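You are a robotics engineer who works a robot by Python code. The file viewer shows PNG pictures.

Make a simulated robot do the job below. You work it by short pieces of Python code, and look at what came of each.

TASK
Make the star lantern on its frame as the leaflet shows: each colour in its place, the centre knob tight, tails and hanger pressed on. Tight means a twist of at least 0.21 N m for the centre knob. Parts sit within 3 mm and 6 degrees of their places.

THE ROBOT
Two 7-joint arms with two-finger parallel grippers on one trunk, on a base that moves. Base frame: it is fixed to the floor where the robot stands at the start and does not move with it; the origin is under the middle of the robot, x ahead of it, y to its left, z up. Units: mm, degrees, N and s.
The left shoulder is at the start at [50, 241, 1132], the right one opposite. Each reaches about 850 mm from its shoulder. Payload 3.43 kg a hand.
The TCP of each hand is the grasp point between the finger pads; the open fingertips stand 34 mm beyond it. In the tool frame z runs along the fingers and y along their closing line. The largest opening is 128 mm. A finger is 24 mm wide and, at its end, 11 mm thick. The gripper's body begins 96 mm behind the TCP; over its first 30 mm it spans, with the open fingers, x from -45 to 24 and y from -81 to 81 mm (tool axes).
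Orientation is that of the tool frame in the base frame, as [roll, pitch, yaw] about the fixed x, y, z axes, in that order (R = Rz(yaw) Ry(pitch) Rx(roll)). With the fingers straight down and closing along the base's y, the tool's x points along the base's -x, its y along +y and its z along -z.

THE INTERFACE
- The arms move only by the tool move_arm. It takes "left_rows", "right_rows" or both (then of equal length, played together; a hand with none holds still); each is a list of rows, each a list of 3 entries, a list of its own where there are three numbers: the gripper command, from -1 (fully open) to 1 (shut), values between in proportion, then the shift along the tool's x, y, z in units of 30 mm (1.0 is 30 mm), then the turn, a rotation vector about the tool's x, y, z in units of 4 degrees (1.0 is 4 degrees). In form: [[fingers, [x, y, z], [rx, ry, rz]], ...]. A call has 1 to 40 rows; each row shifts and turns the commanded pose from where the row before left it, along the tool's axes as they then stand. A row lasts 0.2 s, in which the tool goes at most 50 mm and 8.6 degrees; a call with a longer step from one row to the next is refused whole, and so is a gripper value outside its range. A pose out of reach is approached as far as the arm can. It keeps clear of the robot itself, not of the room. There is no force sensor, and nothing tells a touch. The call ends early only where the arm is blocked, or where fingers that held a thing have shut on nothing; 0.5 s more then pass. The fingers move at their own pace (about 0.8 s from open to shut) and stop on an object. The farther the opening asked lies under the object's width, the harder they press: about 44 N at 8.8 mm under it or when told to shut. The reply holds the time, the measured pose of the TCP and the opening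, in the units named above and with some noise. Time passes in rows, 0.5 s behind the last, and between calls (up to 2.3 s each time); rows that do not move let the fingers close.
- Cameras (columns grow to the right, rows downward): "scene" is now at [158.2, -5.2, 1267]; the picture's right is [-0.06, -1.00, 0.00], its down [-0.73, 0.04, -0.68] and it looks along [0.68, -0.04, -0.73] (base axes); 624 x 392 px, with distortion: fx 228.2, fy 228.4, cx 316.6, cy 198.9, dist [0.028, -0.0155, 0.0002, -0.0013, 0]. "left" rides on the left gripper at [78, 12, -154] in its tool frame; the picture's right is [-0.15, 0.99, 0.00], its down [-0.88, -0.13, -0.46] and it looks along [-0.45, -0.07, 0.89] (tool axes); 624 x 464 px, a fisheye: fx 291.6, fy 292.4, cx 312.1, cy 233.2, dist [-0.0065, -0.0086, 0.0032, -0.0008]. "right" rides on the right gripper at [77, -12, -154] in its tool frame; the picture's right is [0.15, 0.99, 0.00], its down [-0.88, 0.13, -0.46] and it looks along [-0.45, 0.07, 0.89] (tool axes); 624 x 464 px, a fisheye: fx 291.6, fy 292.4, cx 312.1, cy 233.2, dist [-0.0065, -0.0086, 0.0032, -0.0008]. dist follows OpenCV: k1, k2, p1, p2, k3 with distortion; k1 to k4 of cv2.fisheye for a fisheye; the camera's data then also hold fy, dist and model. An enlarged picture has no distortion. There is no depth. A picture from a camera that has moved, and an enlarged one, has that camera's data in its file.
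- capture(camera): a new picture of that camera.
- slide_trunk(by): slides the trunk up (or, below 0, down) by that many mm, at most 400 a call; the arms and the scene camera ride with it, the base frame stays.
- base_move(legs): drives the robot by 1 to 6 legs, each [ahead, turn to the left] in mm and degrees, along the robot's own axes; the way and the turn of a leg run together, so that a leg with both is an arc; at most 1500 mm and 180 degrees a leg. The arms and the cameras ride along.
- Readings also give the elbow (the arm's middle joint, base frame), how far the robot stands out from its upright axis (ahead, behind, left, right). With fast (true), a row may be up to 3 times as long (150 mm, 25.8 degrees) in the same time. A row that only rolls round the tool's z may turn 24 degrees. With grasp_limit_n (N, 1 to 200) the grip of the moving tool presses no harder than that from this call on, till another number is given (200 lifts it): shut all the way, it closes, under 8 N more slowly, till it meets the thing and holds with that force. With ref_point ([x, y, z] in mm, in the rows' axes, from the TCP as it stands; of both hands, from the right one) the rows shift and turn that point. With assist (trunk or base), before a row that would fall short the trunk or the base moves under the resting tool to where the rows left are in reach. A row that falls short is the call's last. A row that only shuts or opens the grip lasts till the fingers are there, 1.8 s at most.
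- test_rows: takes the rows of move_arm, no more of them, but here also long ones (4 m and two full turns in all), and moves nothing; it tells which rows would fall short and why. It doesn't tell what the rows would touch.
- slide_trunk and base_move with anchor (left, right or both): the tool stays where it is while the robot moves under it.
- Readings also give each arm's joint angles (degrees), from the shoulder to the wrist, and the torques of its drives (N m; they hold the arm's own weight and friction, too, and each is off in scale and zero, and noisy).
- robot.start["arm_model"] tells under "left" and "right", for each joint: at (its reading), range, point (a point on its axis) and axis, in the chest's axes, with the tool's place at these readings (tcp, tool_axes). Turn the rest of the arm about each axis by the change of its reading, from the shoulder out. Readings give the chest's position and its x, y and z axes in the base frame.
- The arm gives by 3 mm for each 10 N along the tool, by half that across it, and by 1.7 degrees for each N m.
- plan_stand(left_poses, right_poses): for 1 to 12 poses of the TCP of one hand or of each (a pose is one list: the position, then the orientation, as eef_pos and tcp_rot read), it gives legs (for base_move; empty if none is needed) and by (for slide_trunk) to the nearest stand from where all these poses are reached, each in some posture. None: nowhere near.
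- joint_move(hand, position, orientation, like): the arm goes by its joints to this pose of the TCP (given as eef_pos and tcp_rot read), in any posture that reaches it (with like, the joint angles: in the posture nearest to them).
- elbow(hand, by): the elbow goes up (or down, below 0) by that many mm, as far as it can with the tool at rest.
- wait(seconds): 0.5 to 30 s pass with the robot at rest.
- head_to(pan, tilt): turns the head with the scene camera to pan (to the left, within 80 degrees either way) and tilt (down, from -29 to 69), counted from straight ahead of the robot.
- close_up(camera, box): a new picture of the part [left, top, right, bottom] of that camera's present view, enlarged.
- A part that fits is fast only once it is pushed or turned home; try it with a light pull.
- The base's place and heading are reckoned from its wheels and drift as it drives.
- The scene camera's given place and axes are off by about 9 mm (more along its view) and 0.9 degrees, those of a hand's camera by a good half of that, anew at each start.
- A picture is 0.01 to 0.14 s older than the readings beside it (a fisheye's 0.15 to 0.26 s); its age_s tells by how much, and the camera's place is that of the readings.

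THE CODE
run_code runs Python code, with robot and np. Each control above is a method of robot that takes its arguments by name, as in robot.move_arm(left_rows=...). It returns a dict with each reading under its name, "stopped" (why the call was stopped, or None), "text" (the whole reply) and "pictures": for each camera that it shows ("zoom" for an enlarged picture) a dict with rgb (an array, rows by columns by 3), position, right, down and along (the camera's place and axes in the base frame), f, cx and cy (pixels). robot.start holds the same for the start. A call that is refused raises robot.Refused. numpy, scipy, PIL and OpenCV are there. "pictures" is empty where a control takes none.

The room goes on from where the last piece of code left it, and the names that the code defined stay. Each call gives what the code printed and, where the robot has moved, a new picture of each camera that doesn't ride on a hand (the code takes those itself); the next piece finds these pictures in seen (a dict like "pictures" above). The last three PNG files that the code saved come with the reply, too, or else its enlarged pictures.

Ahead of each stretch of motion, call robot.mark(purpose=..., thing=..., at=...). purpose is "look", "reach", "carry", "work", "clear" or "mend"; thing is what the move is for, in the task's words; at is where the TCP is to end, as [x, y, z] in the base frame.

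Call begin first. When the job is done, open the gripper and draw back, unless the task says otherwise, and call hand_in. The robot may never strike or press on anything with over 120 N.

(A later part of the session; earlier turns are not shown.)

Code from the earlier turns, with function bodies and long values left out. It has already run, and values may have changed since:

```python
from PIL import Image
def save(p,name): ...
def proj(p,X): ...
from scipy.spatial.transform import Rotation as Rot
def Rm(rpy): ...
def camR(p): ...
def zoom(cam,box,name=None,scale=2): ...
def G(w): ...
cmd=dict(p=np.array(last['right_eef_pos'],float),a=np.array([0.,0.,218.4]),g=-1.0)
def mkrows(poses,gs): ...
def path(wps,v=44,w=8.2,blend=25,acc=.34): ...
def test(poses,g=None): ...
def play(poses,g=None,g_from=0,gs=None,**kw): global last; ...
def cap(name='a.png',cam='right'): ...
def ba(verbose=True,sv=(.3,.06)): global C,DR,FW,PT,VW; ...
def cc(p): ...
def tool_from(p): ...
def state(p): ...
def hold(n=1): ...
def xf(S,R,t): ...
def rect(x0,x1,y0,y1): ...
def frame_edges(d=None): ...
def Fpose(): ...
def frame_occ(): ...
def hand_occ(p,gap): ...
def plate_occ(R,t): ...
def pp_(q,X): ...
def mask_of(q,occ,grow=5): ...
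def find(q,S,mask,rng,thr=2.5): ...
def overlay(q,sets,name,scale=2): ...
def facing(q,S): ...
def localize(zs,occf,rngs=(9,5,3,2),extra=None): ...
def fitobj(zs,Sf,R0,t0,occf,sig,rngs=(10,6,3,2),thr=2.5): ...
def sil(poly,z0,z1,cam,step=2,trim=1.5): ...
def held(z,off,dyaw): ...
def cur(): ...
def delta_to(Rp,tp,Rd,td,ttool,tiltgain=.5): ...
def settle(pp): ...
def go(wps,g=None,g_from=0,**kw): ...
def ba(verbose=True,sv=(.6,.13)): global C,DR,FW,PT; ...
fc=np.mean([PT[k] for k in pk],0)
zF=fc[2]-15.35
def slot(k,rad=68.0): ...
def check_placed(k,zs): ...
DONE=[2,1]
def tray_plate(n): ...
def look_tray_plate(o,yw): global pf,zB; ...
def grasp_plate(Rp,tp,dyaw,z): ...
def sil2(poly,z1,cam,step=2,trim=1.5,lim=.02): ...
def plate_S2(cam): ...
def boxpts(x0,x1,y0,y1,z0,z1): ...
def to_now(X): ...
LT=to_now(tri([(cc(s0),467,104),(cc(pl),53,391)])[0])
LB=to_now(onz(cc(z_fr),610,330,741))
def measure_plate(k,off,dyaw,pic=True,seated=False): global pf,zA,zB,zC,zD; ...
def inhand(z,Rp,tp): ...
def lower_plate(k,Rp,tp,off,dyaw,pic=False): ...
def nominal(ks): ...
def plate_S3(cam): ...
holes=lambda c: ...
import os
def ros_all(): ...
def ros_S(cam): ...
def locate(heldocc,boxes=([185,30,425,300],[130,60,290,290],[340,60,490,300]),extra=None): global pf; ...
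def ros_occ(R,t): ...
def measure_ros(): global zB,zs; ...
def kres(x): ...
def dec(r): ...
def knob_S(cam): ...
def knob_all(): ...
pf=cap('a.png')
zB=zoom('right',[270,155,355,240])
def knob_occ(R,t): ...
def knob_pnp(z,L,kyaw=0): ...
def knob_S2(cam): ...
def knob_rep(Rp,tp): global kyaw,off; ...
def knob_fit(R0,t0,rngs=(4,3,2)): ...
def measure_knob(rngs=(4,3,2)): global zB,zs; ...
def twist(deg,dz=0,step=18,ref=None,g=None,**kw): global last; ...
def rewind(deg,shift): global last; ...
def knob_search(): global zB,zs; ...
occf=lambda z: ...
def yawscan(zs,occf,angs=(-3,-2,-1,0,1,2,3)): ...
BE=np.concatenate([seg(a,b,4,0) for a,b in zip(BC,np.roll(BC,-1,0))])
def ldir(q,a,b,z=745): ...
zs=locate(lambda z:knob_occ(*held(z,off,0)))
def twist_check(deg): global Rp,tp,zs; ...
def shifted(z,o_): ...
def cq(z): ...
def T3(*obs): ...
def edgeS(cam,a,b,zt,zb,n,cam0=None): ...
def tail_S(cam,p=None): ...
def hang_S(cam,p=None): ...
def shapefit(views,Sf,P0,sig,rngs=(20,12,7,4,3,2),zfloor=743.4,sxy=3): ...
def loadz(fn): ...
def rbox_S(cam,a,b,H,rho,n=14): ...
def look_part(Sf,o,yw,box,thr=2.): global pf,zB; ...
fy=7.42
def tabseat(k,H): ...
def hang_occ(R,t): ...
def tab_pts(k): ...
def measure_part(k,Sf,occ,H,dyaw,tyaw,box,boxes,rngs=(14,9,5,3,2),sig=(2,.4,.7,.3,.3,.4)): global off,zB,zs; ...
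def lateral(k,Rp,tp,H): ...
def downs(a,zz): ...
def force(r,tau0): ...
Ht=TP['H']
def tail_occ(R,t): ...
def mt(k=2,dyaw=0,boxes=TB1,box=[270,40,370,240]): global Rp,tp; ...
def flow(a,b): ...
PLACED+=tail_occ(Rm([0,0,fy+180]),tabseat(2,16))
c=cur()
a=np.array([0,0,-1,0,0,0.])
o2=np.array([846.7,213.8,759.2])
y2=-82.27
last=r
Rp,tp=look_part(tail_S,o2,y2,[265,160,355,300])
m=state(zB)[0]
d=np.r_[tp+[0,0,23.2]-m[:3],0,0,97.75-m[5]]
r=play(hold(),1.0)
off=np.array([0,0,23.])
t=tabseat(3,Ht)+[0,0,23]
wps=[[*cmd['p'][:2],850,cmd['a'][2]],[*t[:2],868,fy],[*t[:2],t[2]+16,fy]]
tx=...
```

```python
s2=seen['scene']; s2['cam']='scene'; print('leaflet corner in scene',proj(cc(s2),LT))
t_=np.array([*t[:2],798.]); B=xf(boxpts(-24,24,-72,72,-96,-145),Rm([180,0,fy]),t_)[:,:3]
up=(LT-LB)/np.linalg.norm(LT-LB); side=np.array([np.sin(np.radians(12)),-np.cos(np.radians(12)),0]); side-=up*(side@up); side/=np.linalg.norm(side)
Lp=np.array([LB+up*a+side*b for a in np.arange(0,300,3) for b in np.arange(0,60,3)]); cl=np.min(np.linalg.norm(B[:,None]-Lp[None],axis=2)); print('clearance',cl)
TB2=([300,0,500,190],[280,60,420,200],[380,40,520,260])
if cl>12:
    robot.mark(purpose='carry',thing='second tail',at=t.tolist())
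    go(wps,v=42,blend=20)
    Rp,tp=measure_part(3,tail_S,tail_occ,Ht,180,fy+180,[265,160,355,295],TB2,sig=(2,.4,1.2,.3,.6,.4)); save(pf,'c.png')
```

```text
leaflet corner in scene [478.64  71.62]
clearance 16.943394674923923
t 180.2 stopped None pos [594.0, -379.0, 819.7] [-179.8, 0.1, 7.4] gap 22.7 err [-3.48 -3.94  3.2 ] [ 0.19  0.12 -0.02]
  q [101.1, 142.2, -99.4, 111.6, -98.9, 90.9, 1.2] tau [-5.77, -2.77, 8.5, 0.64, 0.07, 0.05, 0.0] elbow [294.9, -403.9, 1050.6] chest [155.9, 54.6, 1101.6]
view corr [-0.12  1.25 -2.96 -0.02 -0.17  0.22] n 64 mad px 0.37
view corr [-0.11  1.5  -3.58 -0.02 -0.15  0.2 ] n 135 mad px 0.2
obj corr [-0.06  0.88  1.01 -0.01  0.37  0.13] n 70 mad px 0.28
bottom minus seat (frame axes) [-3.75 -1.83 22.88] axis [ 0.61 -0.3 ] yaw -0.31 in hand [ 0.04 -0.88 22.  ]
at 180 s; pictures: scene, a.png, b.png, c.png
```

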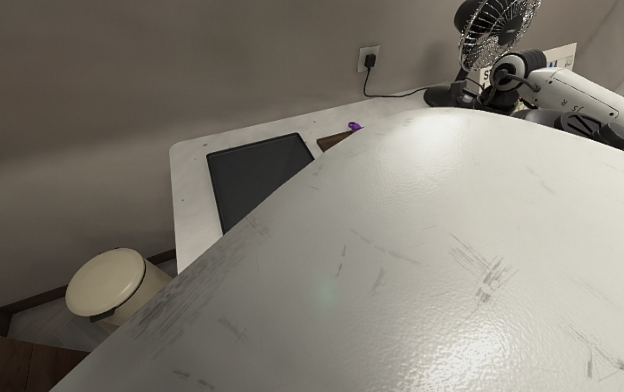

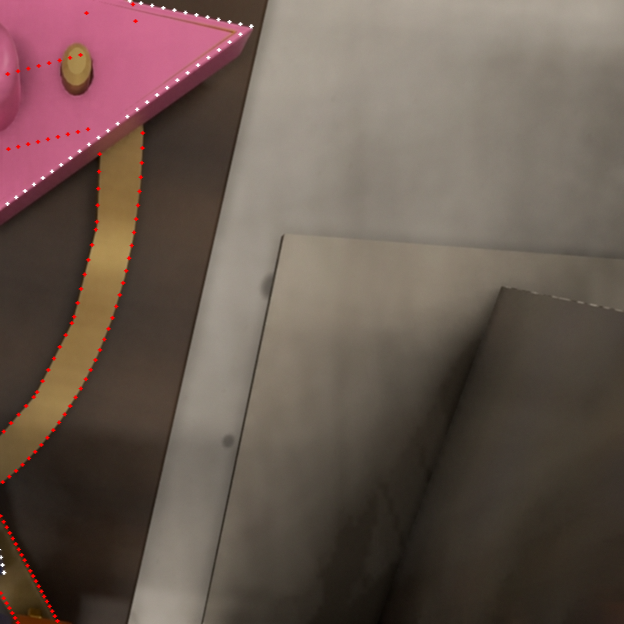

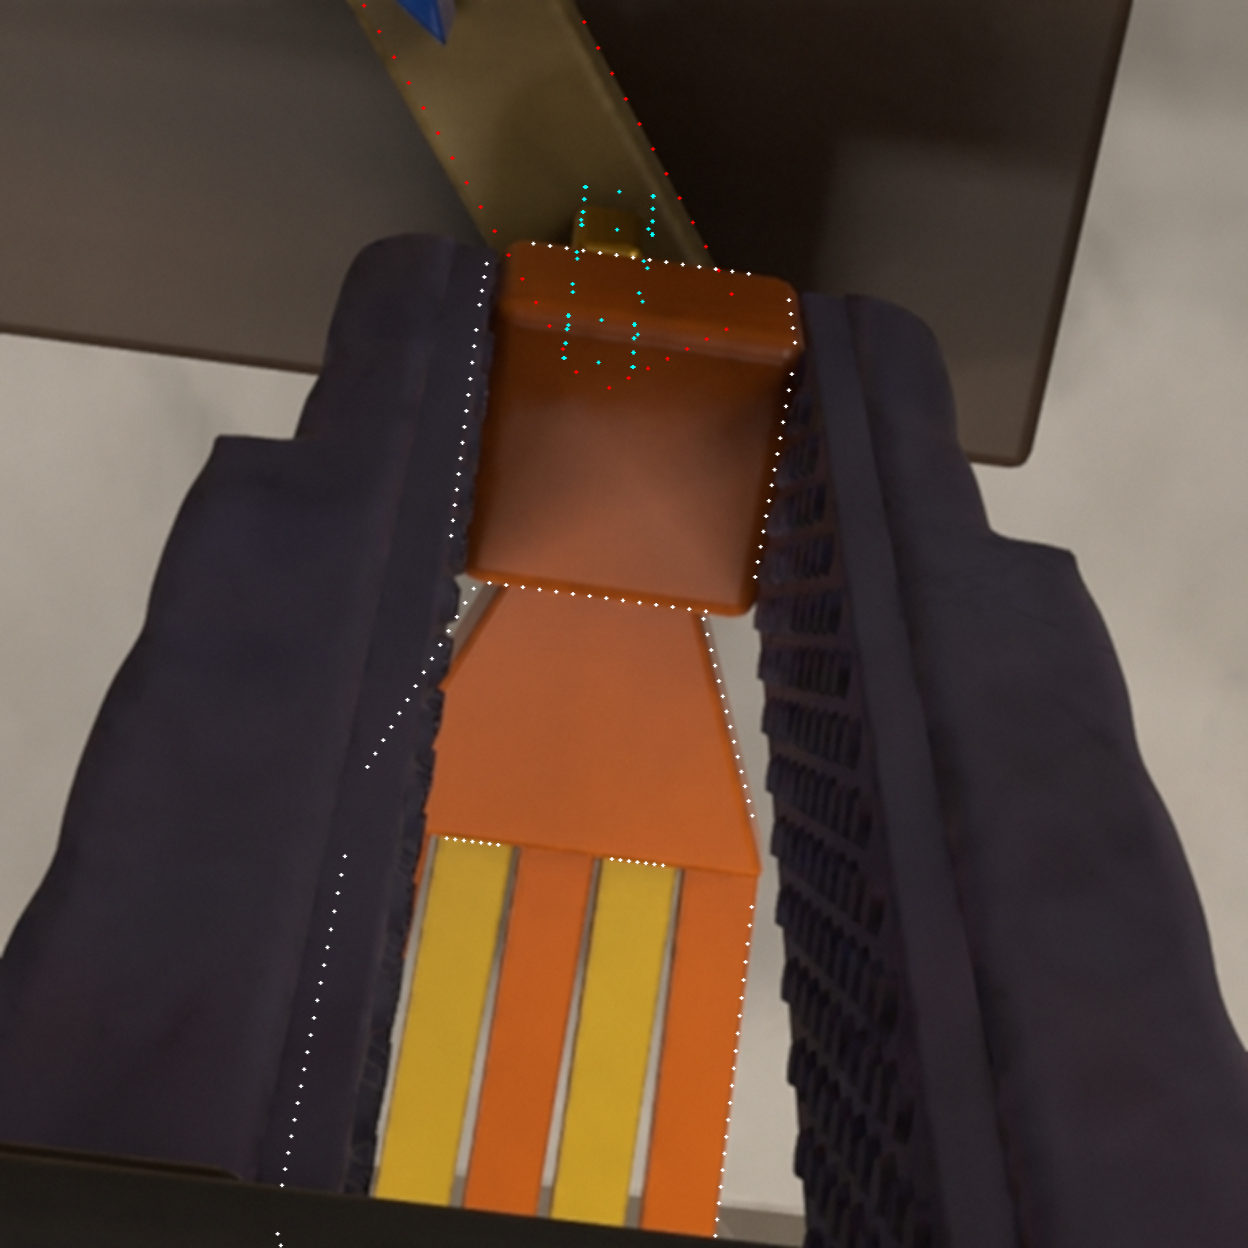

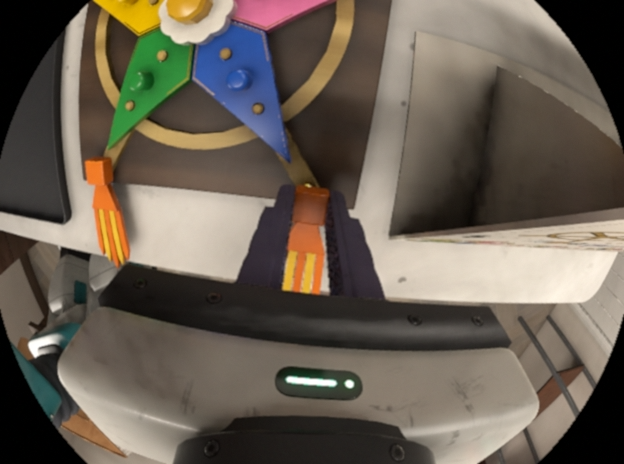

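```python
TB2=([150,30,365,200],[230,60,370,200],[105,60,250,190])
def mt2(rngs=(10,6,3,2),big=False):
    global Rp,tp,off
    off[1]=-.2
    Rp,tp=measure_part(3,tail_S,tail_occ,Ht,180,fy+180,[265,160,355,295],TB2,rngs=rngs,sig=(2,.015,.3,.02,.3,.02))
    if not big: Image.open('b.png').resize((624,624)).save('b.png')
    return np.linalg.norm(lateral(3,Rp,tp,Ht)),tp[2]-Ht-zF
e,hh=mt2(big=True)
zt1s=zoom('right',[75,145,135,275]); 
R1,t1_=fitobj([zt1s],tail_S,Rm([0,0,fy+180]),tabseat(2,Ht),lambda z:[],[1,.3,2,.3,1,1],rngs=(10,6,3,2)); print('tail 1',Rm([0,0,fy]).T@(t1_-tabseat(2,Ht)))
zt1t=zoom('right',[80,138,132,192],'c.png',1)
```

```text
view corr [-0.52  0.54 -1.49 -0.01 -0.16  0.41] n 130 mad px 0.47
view corr [-0.73  0.56 -1.37  0.04 -0.03  0.32] n 282 mad px 0.34
obj corr [-0.16  0.   -0.2   0.    0.08 -0.01] n 67 mad px 0.31
bottom minus seat (frame axes) [-3.84 -2.36 20.2 ] axis [ 0.21 -0.16] yaw -0.5 in hand [-0.12 -0.22 22.2 ]
obj corr [ 0.25  0.9   0.1  -0.05  0.28 -0.26] n 177 mad px 0.21
tail 1 [0.36 0.86 0.1 ]
at 180 s; pictures: a.png, b.png, c.png
```

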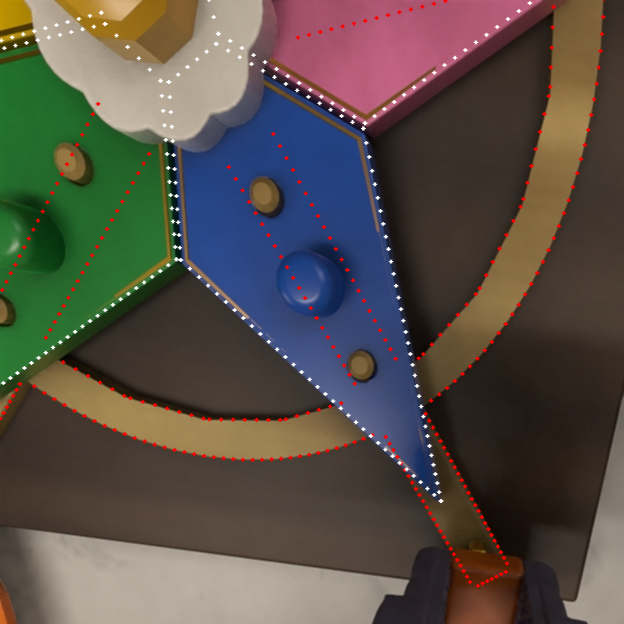

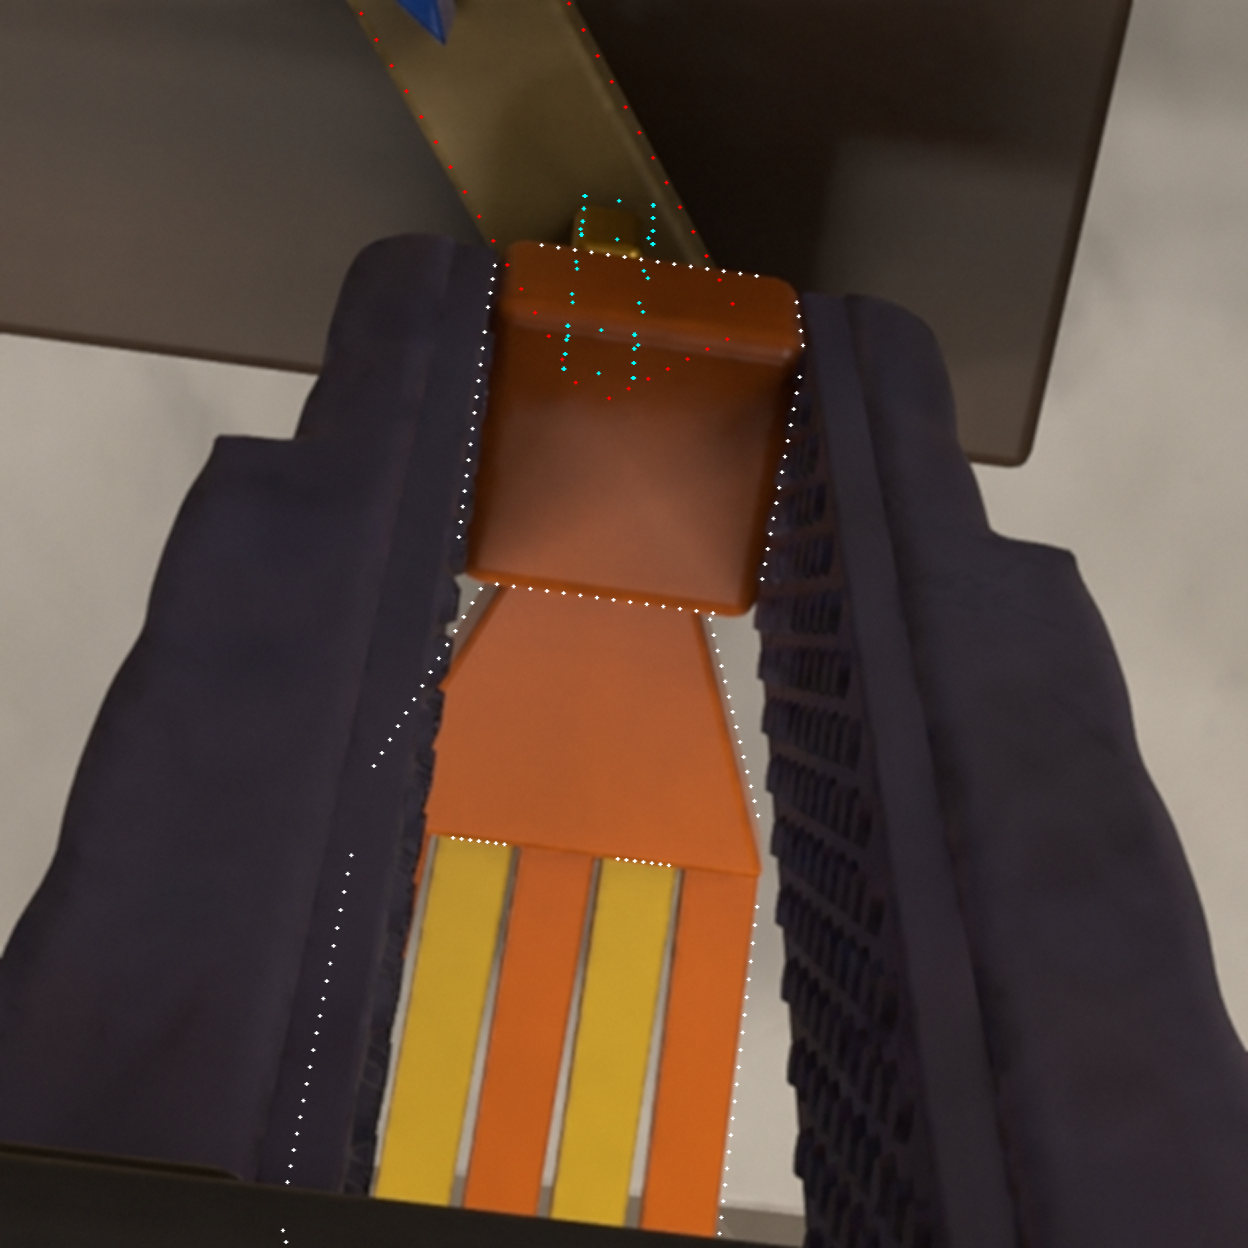

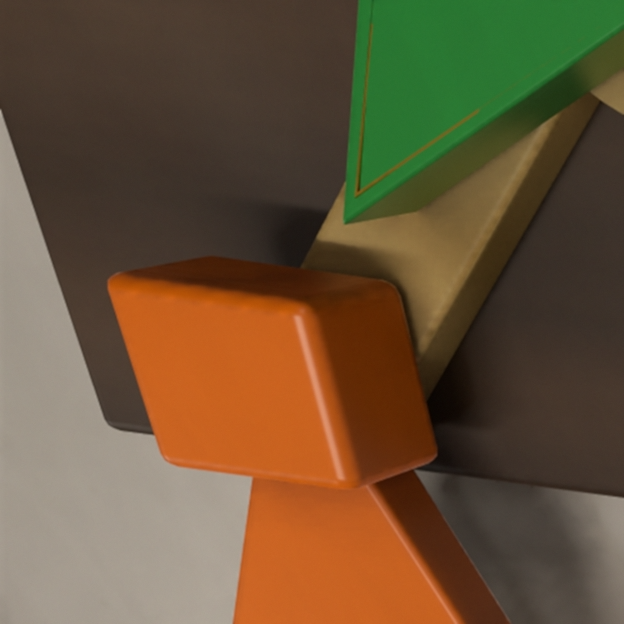

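```python
def setfy(v):
    global fy,PLACED
    fy=v; PLACED=[o_ for j in DONE for o_ in plate_occ(Rm([0,0,fy+72*j]),slot(j))]+ros_occ(np.eye(3),np.array([*fc[:2],zF+24]))+knob_occ(np.eye(3),np.array([*fc[:2],zF+41.3]))+hang_occ(Rm([0,0,fy]),tabseat(0,16.1))+tail_occ(Rm([0,0,fy+180]),tabseat(2,16))
TB2=([150,30,365,200],[230,60,370,200],[105,60,250,190],[255,115,340,200],[160,100,270,165])
for v in(7.2,7.5,7.8):
    setfy(v); VW[tuple(zB['position'])]=np.array([-.5,1,-1.5,0,0,0]); e,hh=mt2(big=True); print(v,camR(zB)@VW[tuple(zB['position'])][3:])
setfy(7.42); VW[tuple(zB['position'])]=np.array([-.5,1,-1.5,0,0,0]); e,hh=mt2(big=True)
zt=zoom('right',[290,168,330,208]); overlay(cc(zt),[(tab_pts(3),(0,255,255)),(xf(frame_edges(),*Fpose()),(255,0,0))],'b.png',1)
```

```text
view corr [-0.75  0.79 -1.34 -0.01 -0.27  0.59] n 130 mad px 0.48
view corr [-1.7   1.63 -1.02  0.21 -0.04  0.65] n 358 mad px 0.33
obj corr [-0.02  0.   -0.14  0.    0.07 -0.01] n 69 mad px 0.3
bottom minus seat (frame axes) [-4.14 -2.09 20.  ] axis [ 0.   -0.07] yaw -0.58 in hand [-0.14 -0.21 22.34]
7.2 [-0.2  -0.27 -0.59]
view corr [-0.22  0.41 -1.52 -0.01 -0.17  0.33] n 123 mad px 0.41
view corr [-0.86  1.11 -0.88  0.21 -0.01  0.34] n 358 mad px 0.33
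obj corr [-0.07  0.   -0.12  0.    0.1  -0.01] n 69 mad px 0.31
bottom minus seat (frame axes) [-4.23 -2.12 19.52] axis [ 0.07 -0.19] yaw -0.59 in hand [-0.2  -0.21 22.46]
7.5 [-0.08 -0.24 -0.31]
view corr [-0.02  0.13 -1.69  0.01 -0.    0.08] n 130 mad px 0.37
view corr [-0.14  0.62 -0.75  0.21  0.04  0.03] n 364 mad px 0.33
obj corr [-0.05  0.   -0.08  0.    0.13 -0.01] n 67 mad px 0.32
bottom minus seat (frame axes) [-4.32 -2.13 19.09] axis [ 0.13 -0.28] yaw -0.6 in hand [-0.25 -0.21 22.54]
7.8 [ 0.01 -0.21 -0.01]
view corr [-0.59  0.55 -1.52 -0.01 -0.14  0.41] n 130 mad px 0.48
view corr [-1.09  1.22 -0.94  0.2  -0.02  0.42] n 358 mad px 0.34
obj corr [-0.    0.   -0.07  0.    0.14 -0.01] n 70 mad px 0.31
bottom minus seat (frame axes) [-4.28 -2.12 19.49] axis [ 0.11 -0.15] yaw -0.59 in hand [-0.26 -0.2  22.61]
at 180 s; pictures: a.png, b.png
```

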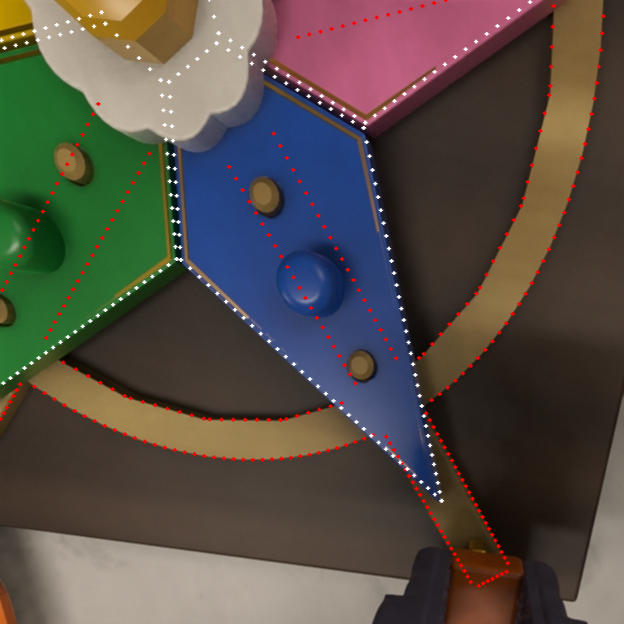

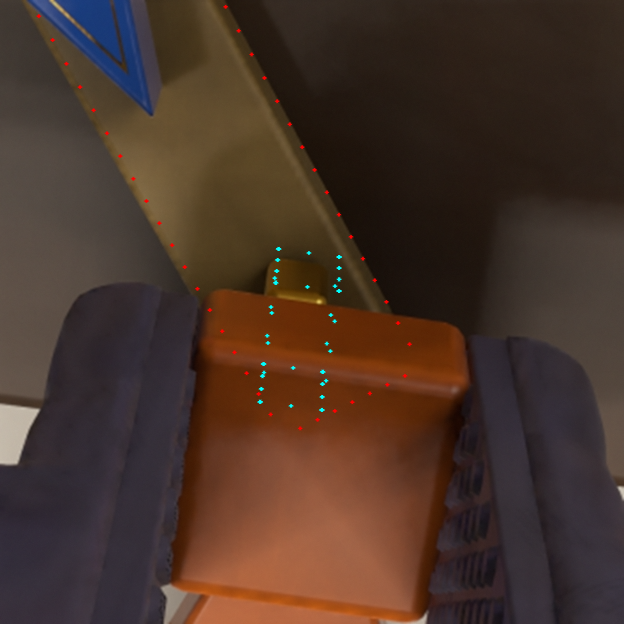

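```python
adj=np.r_[Rm([0,0,fy])@[-.45,.95,0],0,0,0]
downs(lateral(3,Rp,tp,Ht)+adj+[0,0,0,0,0,.4],(-3.5,-5.2,-5.2)); e,hh=mt2(); print('to go',lateral(3,Rp,tp,Ht)+adj); tau0=np.array(last['right_joint torques'])
zt=zoom('right',[290,168,330,208]); overlay(cc(zt),[(tab_pts(3),(0,255,255)),(xf(frame_edges(),*Fpose()),(255,0,0))],'b.png',1); os.remove('a.png')
```

```text
t 180.9 stopped None pos [597.9, -374.8, 814.7] [-179.9, 0.0, 7.9] gap 22.7 err [-2.98 -3.27  3.4 ] [0.1  0.01 0.08]
  q [101.3, 141.5, -100.5, 111.7, -99.3, 90.1, 1.6] tau [-5.62, -1.71, 8.46, 0.92, -0.01, -0.02, -0.03] elbow [297.0, -403.4, 1052.6] chest [155.8, 54.6, 1101.6]
view corr [-1.13 -0.26 -1.41  0.17 -0.15  0.52] n 118 mad px 0.42
view corr [-1.67 -0.09 -1.35  0.22 -0.01  0.54] n 344 mad px 0.31
obj corr [-0.01  0.   -0.04  0.    0.15 -0.01] n 70 mad px 0.31
bottom minus seat (frame axes) [-0.11  1.74 14.34] axis [-0.12 -0.02] yaw -0.02 in hand [-0.26 -0.2  22.66]
to go [-0.23 -0.83  0.    0.    0.    0.  ]
at 181 s; pictures: scene, b.png
```

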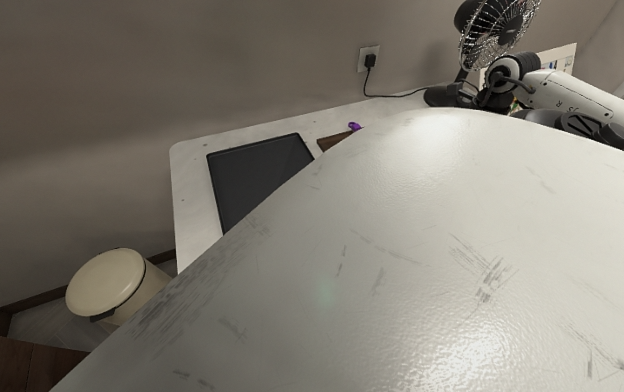

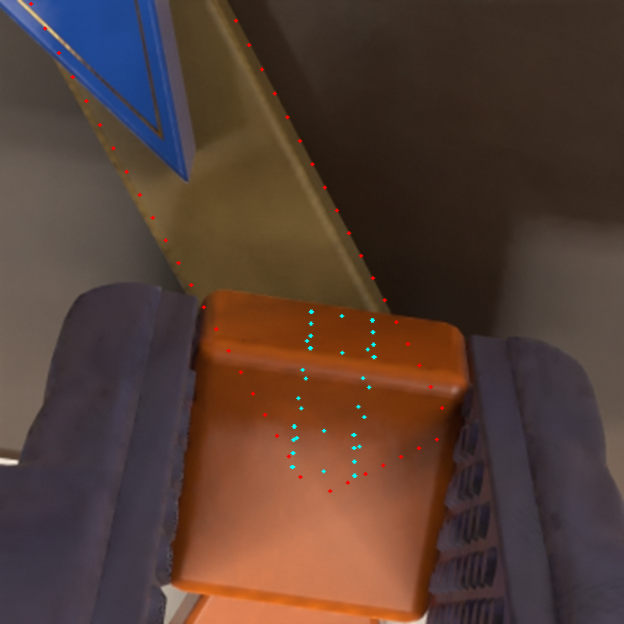

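```python
r=downs(.9*(lateral(3,Rp,tp,Ht)+adj),(-1.5,-4.5,6-hh,6-hh)); print('force',force(r,tau0)); e,hh=mt2(); print('to go',lateral(3,Rp,tp,Ht)+adj); os.remove('a.png')
```

```text
t 181.9 stopped None pos [597.1, -375.1, 805.5] [-179.9, 0.1, 7.9] gap 22.7 err [-3.57 -2.83  2.54] [0.09 0.11 0.08]
  q [101.5, 141.3, -102.0, 111.1, -99.8, 88.9, 1.4] tau [-5.04, -2.25, 8.61, 1.08, -0.1, -0.25, 0.04] elbow [301.5, -407.0, 1050.2] chest [156.0, 54.5, 1101.5]
force [ 1.02 -0.07 -0.19]
view corr [-1.46 -0.05 -1.82  0.03 -0.33  0.63] n 114 mad px 0.34
view corr [-2.56  0.3  -1.69  0.13 -0.02  0.66] n 321 mad px 0.32
obj corr [ 0.03  0.    0.01  0.    0.19 -0.01] n 70 mad px 0.3
bottom minus seat (frame axes) [-0.92  1.31  6.54] axis [ 0.3  -0.02] yaw -0.16 in hand [-0.23 -0.2  22.65]
to go [ 0.51 -0.29  0.    0.    0.    0.  ]
at 182 s; pictures: scene, b.png
```

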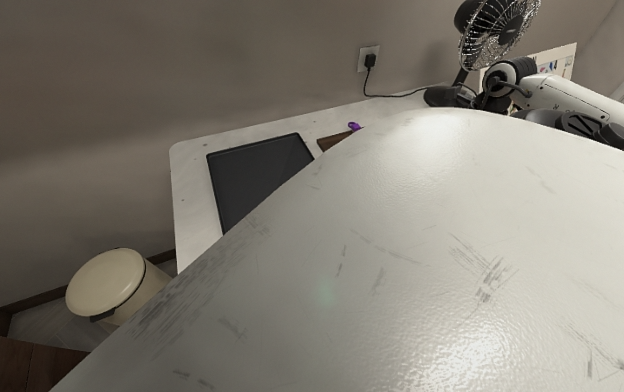

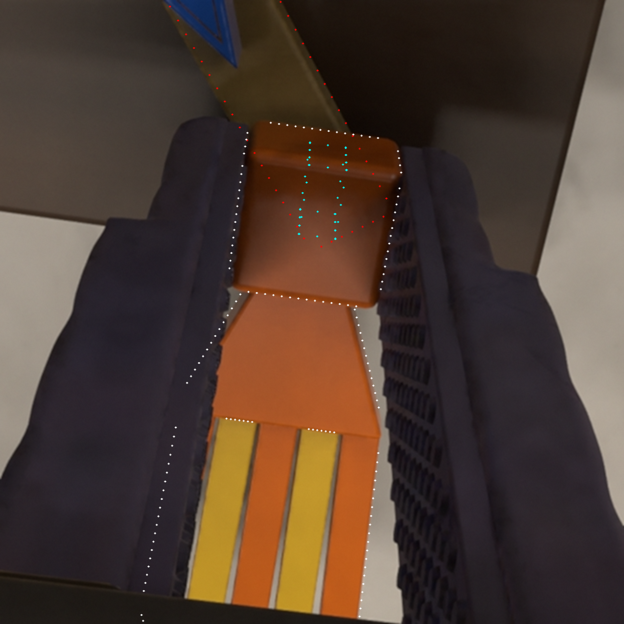

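```python
robot.mark(purpose='work',thing='second tail',at=(tabseat(3,Ht)+[0,0,22.6]).tolist())
r=downs(np.zeros(6),(-4,-8,-12,-15.5,-17,-17)); F1=force(r,tau0); print('force',F1); e,hh=mt2(); print(tool_from(zB)[0])
zBp=zB; zsp=zs; over=r['right_eef_pos'][2]-cmd['p'][2]-2.9
if r['stopped'] is None and hh<2.5:
    r=downs(np.zeros(6),(.55*over,over,over+3,over+5,over+5)); print('force',force(r,tau0)); e,hh=mt2(); print(tool_from(zB)[0])
    Image.fromarray(np.concatenate([flow(zBp,zB),flow(zsp[1],zs[1])],1)).save('a.png')
```

```text
t 183.2 stopped None pos [597.1, -377.1, 799.2] [180.0, -0.2, 7.8] gap 22.7 err [-3.57 -4.83 13.24] [ 0.03 -0.2  -0.02]
  q [102.6, 141.3, -103.8, 110.5, -101.2, 88.1, 1.3] tau [-4.99, -2.89, 1.56, 0.61, 0.66, -1.29, 0.0] elbow [300.2, -405.3, 1048.0] chest [152.9, 56.5, 1101.6]
force [  4.4    3.26 -25.12]
view corr [-2.11  0.02 -0.01 -0.01 -0.07  0.87] n 111 mad px 0.33
view corr [-2.6   0.04  0.32  0.03  0.08  0.87] n 303 mad px 0.31
obj corr [ 0.07  0.    0.18 -0.    0.27 -0.  ] n 66 mad px 0.17
bottom minus seat (frame axes) [-1.14  1.02 -0.06] axis [0.05 0.41] yaw -0.52 in hand [-0.16 -0.19 22.47]
[ 596.33 -374.09  799.91]
t 184.4 stopped None pos [597.1, -375.5, 801.3] [179.6, 0.2, 7.6] gap 22.7 err [-3.57 -3.23 -0.  ] [-0.42  0.14 -0.22]
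  q [101.7, 141.3, -102.9, 111.5, -100.9, 88.5, 2.3] tau [-5.34, -3.88, 9.24, 2.14, 0.72, -0.33, -0.07] elbow [299.9, -403.6, 1050.9] chest [155.2, 55.6, 1102.1]
force [0.77 2.96 3.42]
view corr [-2.11 -1.1   1.47  0.01 -0.03  0.57] n 111 mad px 0.33
view corr [-2.3  -0.03  2.69  0.4   0.03  0.52] n 303 mad px 0.29
obj corr [ 0.07  0.    0.08  0.    0.22 -0.  ] n 66 mad px 0.19
bottom minus seat (frame axes) [-1.03  0.93  0.65] axis [0.03 0.53] yaw -0.49 in hand [-0.1  -0.19 22.39]
[ 596.39 -374.11  800.53]
at 184 s; pictures: scene, b.png, a.png
```

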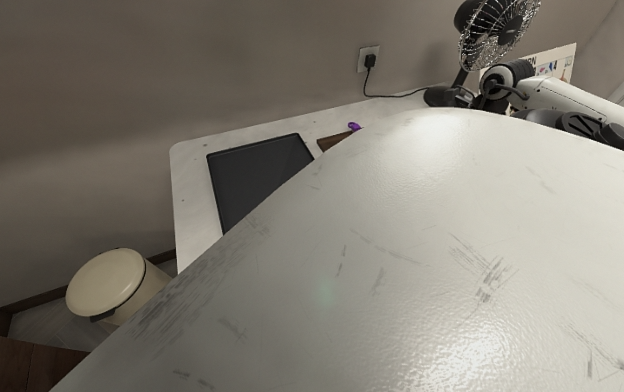

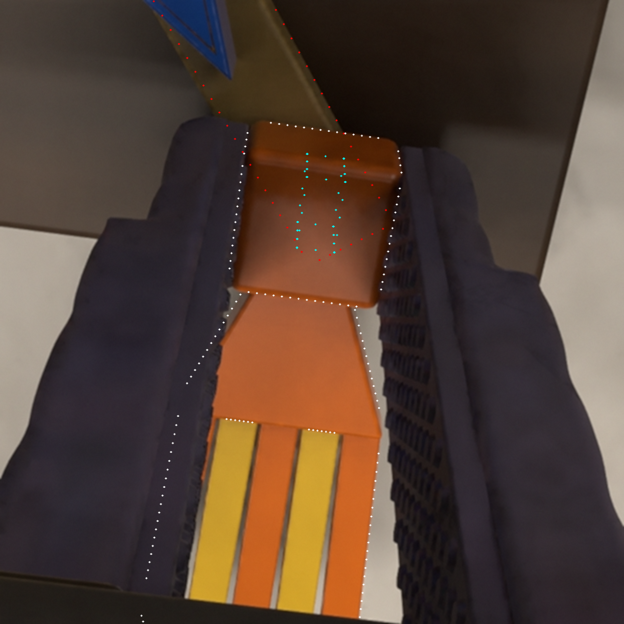

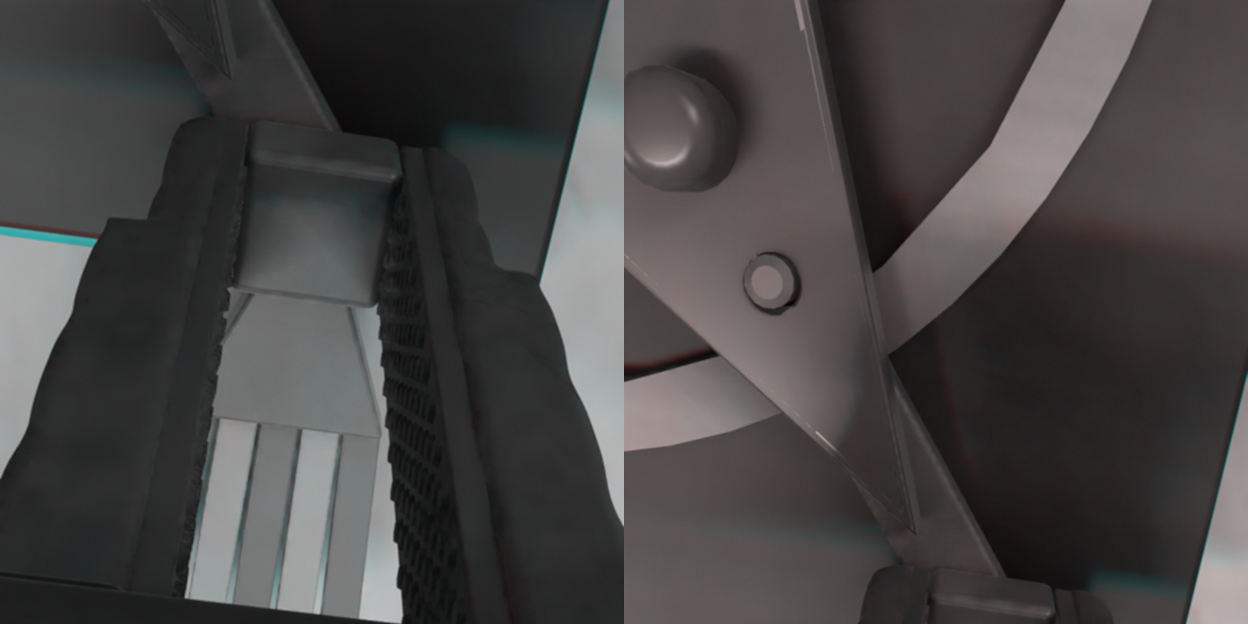

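```python
c=cur(); a=np.array([0,0,-1,0,0,0.])
r=play(np.array([c+2.5*a,c+5*a]))
robot.mark(purpose='clear',thing='second tail',at=[640,-280,965])
r=play(hold(),G(38))
wps=[[cmd['p'][0]-1,cmd['p'][1]+1,845,cmd['a'][2]],[640,-280,965,70]]
tx=robot.test_rows(right_rows=(lambda pp:mkrows(pp,[G(38)]*len(pp)))(path(wps)))['text']; print(tx)
if r['right_finger_gap']>33 and tx.startswith('every'):
    go(wps,-1.0,6)
    pf=cap('a.png'); Image.open('a.png').resize((1248,928),Image.LANCZOS).save('a.png')
```

```text
t 184.9 stopped None pos [596.5, -375.2, 798.7] [-179.9, 0.0, 7.5] gap 22.7 err [-4.17 -2.93  2.4 ] [ 0.1   0.01 -0.32]
  q [101.9, 141.6, -103.4, 111.3, -100.8, 87.9, 1.9] tau [-4.51, -4.28, 7.46, 2.07, 0.86, -0.64, -0.11] elbow [296.6, -406.1, 1049.1] chest [154.8, 55.7, 1102.3]
t 185.7 stopped None pos [596.9, -373.6, 798.2] [180.0, 0.1, 7.9] gap 37.7 err [-3.77 -1.33  1.9 ] [-0.01  0.1   0.08]
  q [101.9, 141.5, -103.6, 111.4, -100.8, 87.7, 1.9] tau [-5.34, -2.47, 8.39, 0.6, 0.07, 0.15, 0.06] elbow [303.0, -403.2, 1049.6] chest [155.1, 56.0, 1102.2]
every row is in reach
t 188.4 stopped None pos [637.9, -281.5, 967.6] [-179.9, 0.1, 69.9] gap 127.8 err [-2.1 -1.5  2.6] [-0.06  0.13 -0.1 ]
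  q [77.4, 127.7, -65.3, 115.6, -76.5, 99.9, -40.7] tau [-2.25, 2.28, 7.87, -1.12, 0.0, 0.07, 0.04] elbow [369.7, -405.7, 1149.9] chest [155.0, 55.9, 1101.8]
at 188 s; pictures: scene, a.png
```

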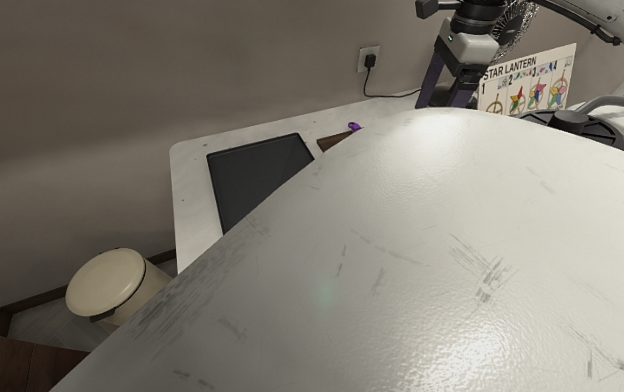

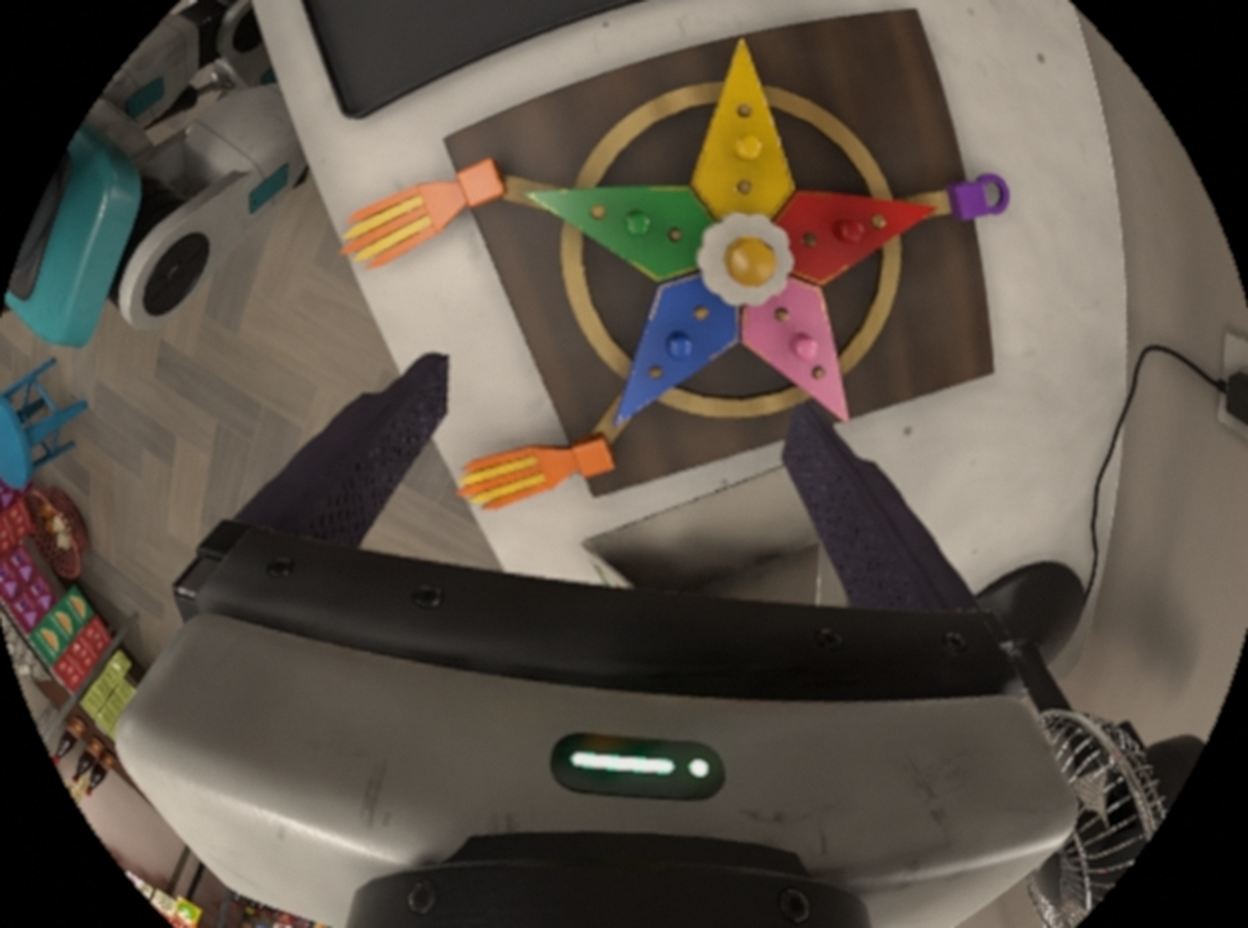

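```python
setfy(7.8); PLACED+=tail_occ(Rm([0,0,fy+180]),tabseat(3,16))
zs=locate(lambda z:[],([255,15,480,220],[240,80,350,235],[370,35,490,210])); print(camR(zs[0])@VW[tuple(zs[0]['position'])][3:])
RF=Rm([0,0,fy]); ALL=[]
def rep(n,box,Sf,yw,t0,sig=(1,1,1,.5,.5,2),rngs=(8,5,3,2)):
    z=zoom('right',box); R,t=fitobj([z],Sf,Rm([0,0,yw]),t0,lambda z:[],sig,rngs=rngs,thr=1.5); print(n,'off',RF.T@(t-t0),'turn',Rot.from_matrix(Rm([0,0,yw]).T@R).as_euler('xyz',degrees=True)); return z
rep('hanger',[468,80,512,116],hang_S,fy,tabseat(0,16.1))
rep('tail L',[165,72,258,140],tail_S,fy+180,tabseat(2,Ht))
rep('tail R',[222,210,312,262],tail_S,fy+180,tabseat(3,Ht))
zz=rep('rosette',[343,100,403,160],lambda c:ros_S(c)[:-36],fy,np.array([*fc[:2],zF+24]),sig=(1,1,.5,.2,.2,8),rngs=(14,9,5,3,2))
rep('knob',[355,112,395,150],knob_S2,29.3,np.array([*fc[:2],zF+41.3]),sig=(1,1,.5,.2,.2,8))
overlay(cc(zs[0]),[(xf(frame_edges(),*Fpose()),(255,0,0)),(nominal(DONE),(255,255,255)),(BE,(0,255,0))],'a.png'); save(zz,'b.png')
```

```text
view corr [ 0.32 -0.27  1.58  0.07  0.04 -0.01] n 264 mad px 0.01
view corr [ 0.39 -0.29  1.55  0.07  0.03 -0.02] n 551 mad px 0.02
[ 0.07 -0.03  0.03]
obj corr [ 0.12 -0.06  0.19  0.06  0.25 -0.18] n 129 mad px 0.12
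hanger off [ 0.11 -0.07  0.19] turn [ 0.1   0.24 -0.18]
obj corr [-0.38 -0.09 -0.81  0.16  0.13 -0.08] n 178 mad px 0.14
tail L off [-0.39 -0.04 -0.81] turn [-0.17 -0.11 -0.08]
obj corr [ 0.01 -0.48 -0.14  0.08  0.02 -0.41] n 178 mad px 0.1
tail R off [-0.05 -0.47 -0.14] turn [-0.09 -0.01 -0.41]
obj corr [-0.43 -0.58 -0.39  0.02  0.02 -0.26] n 88 mad px 0.11
rosette off [-0.51 -0.51 -0.39] turn [ 0.02  0.02 -0.26]
obj corr [ 0.1  -0.34  0.03  0.01 -0.02 -0.52] n 229 mad px 0.07
knob off [ 0.06 -0.35  0.03] turn [-0.   -0.02 -0.52]
at 188 s; pictures: a.png, b.png
```

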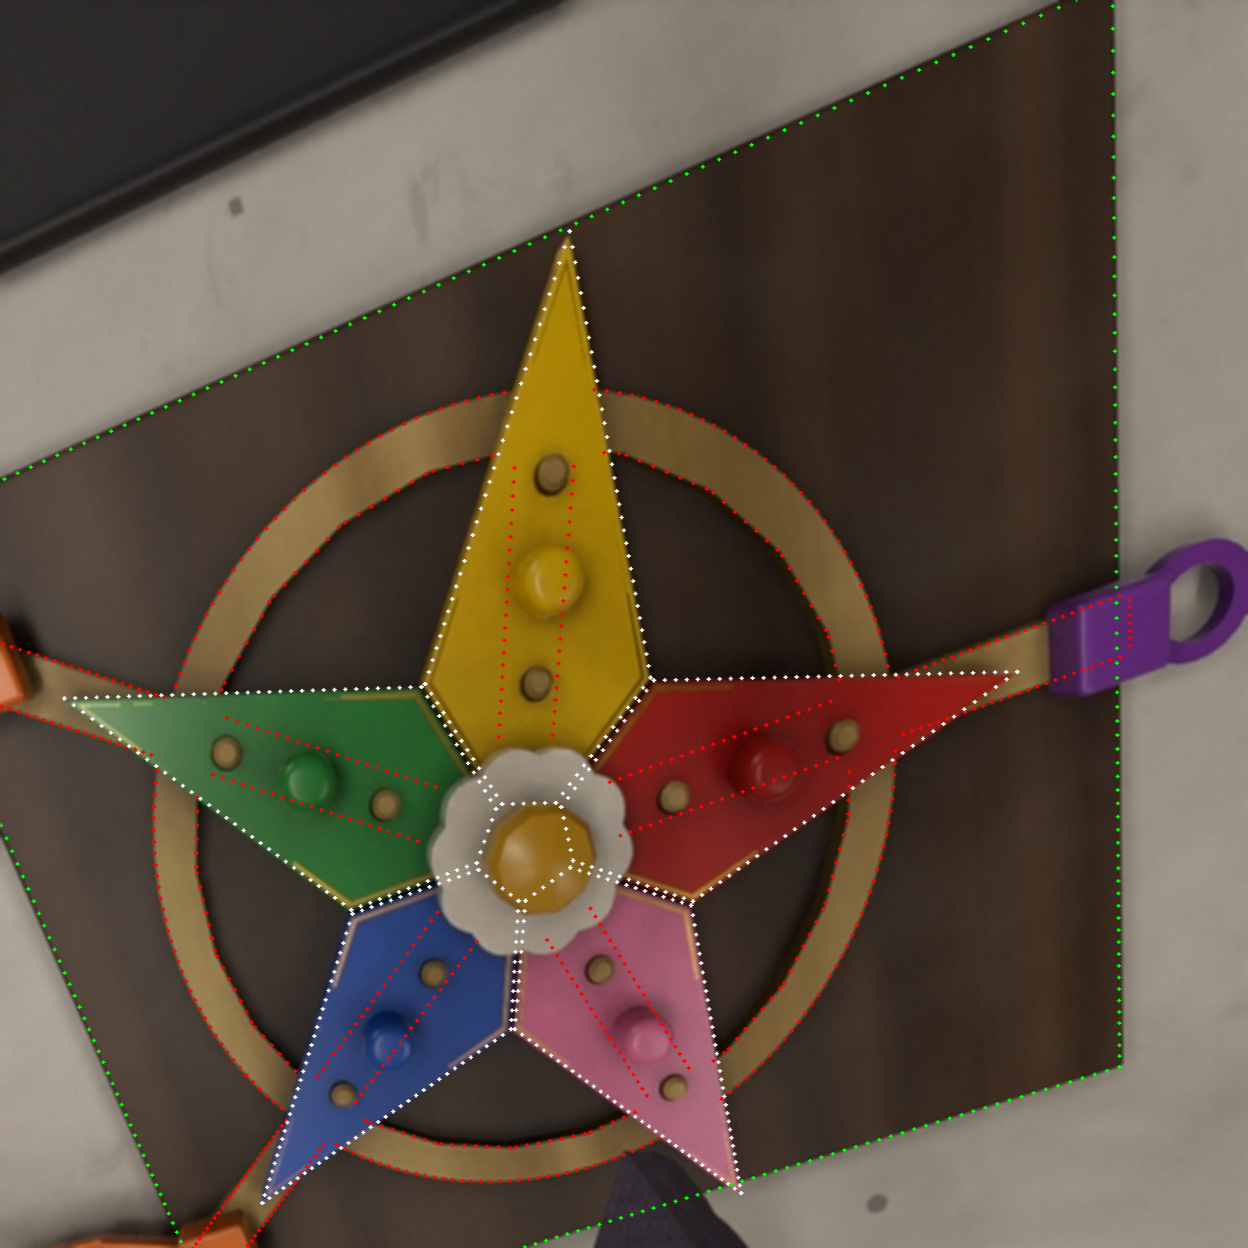

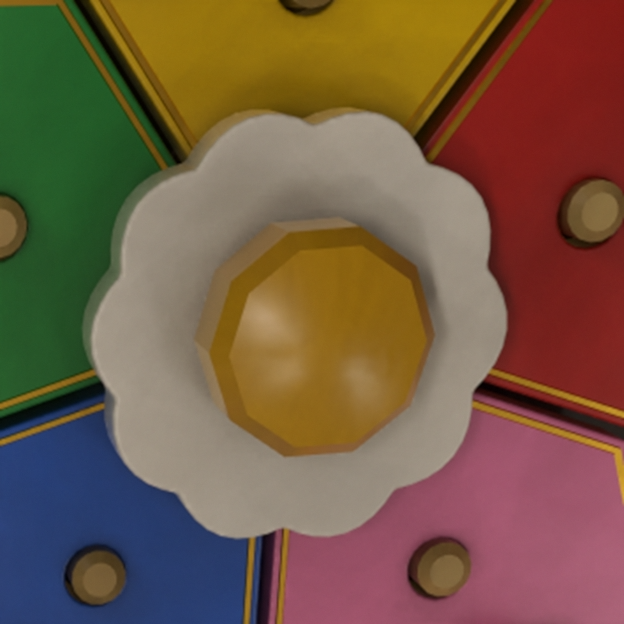

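Request:
hand_in()

```text
Handed in.
```

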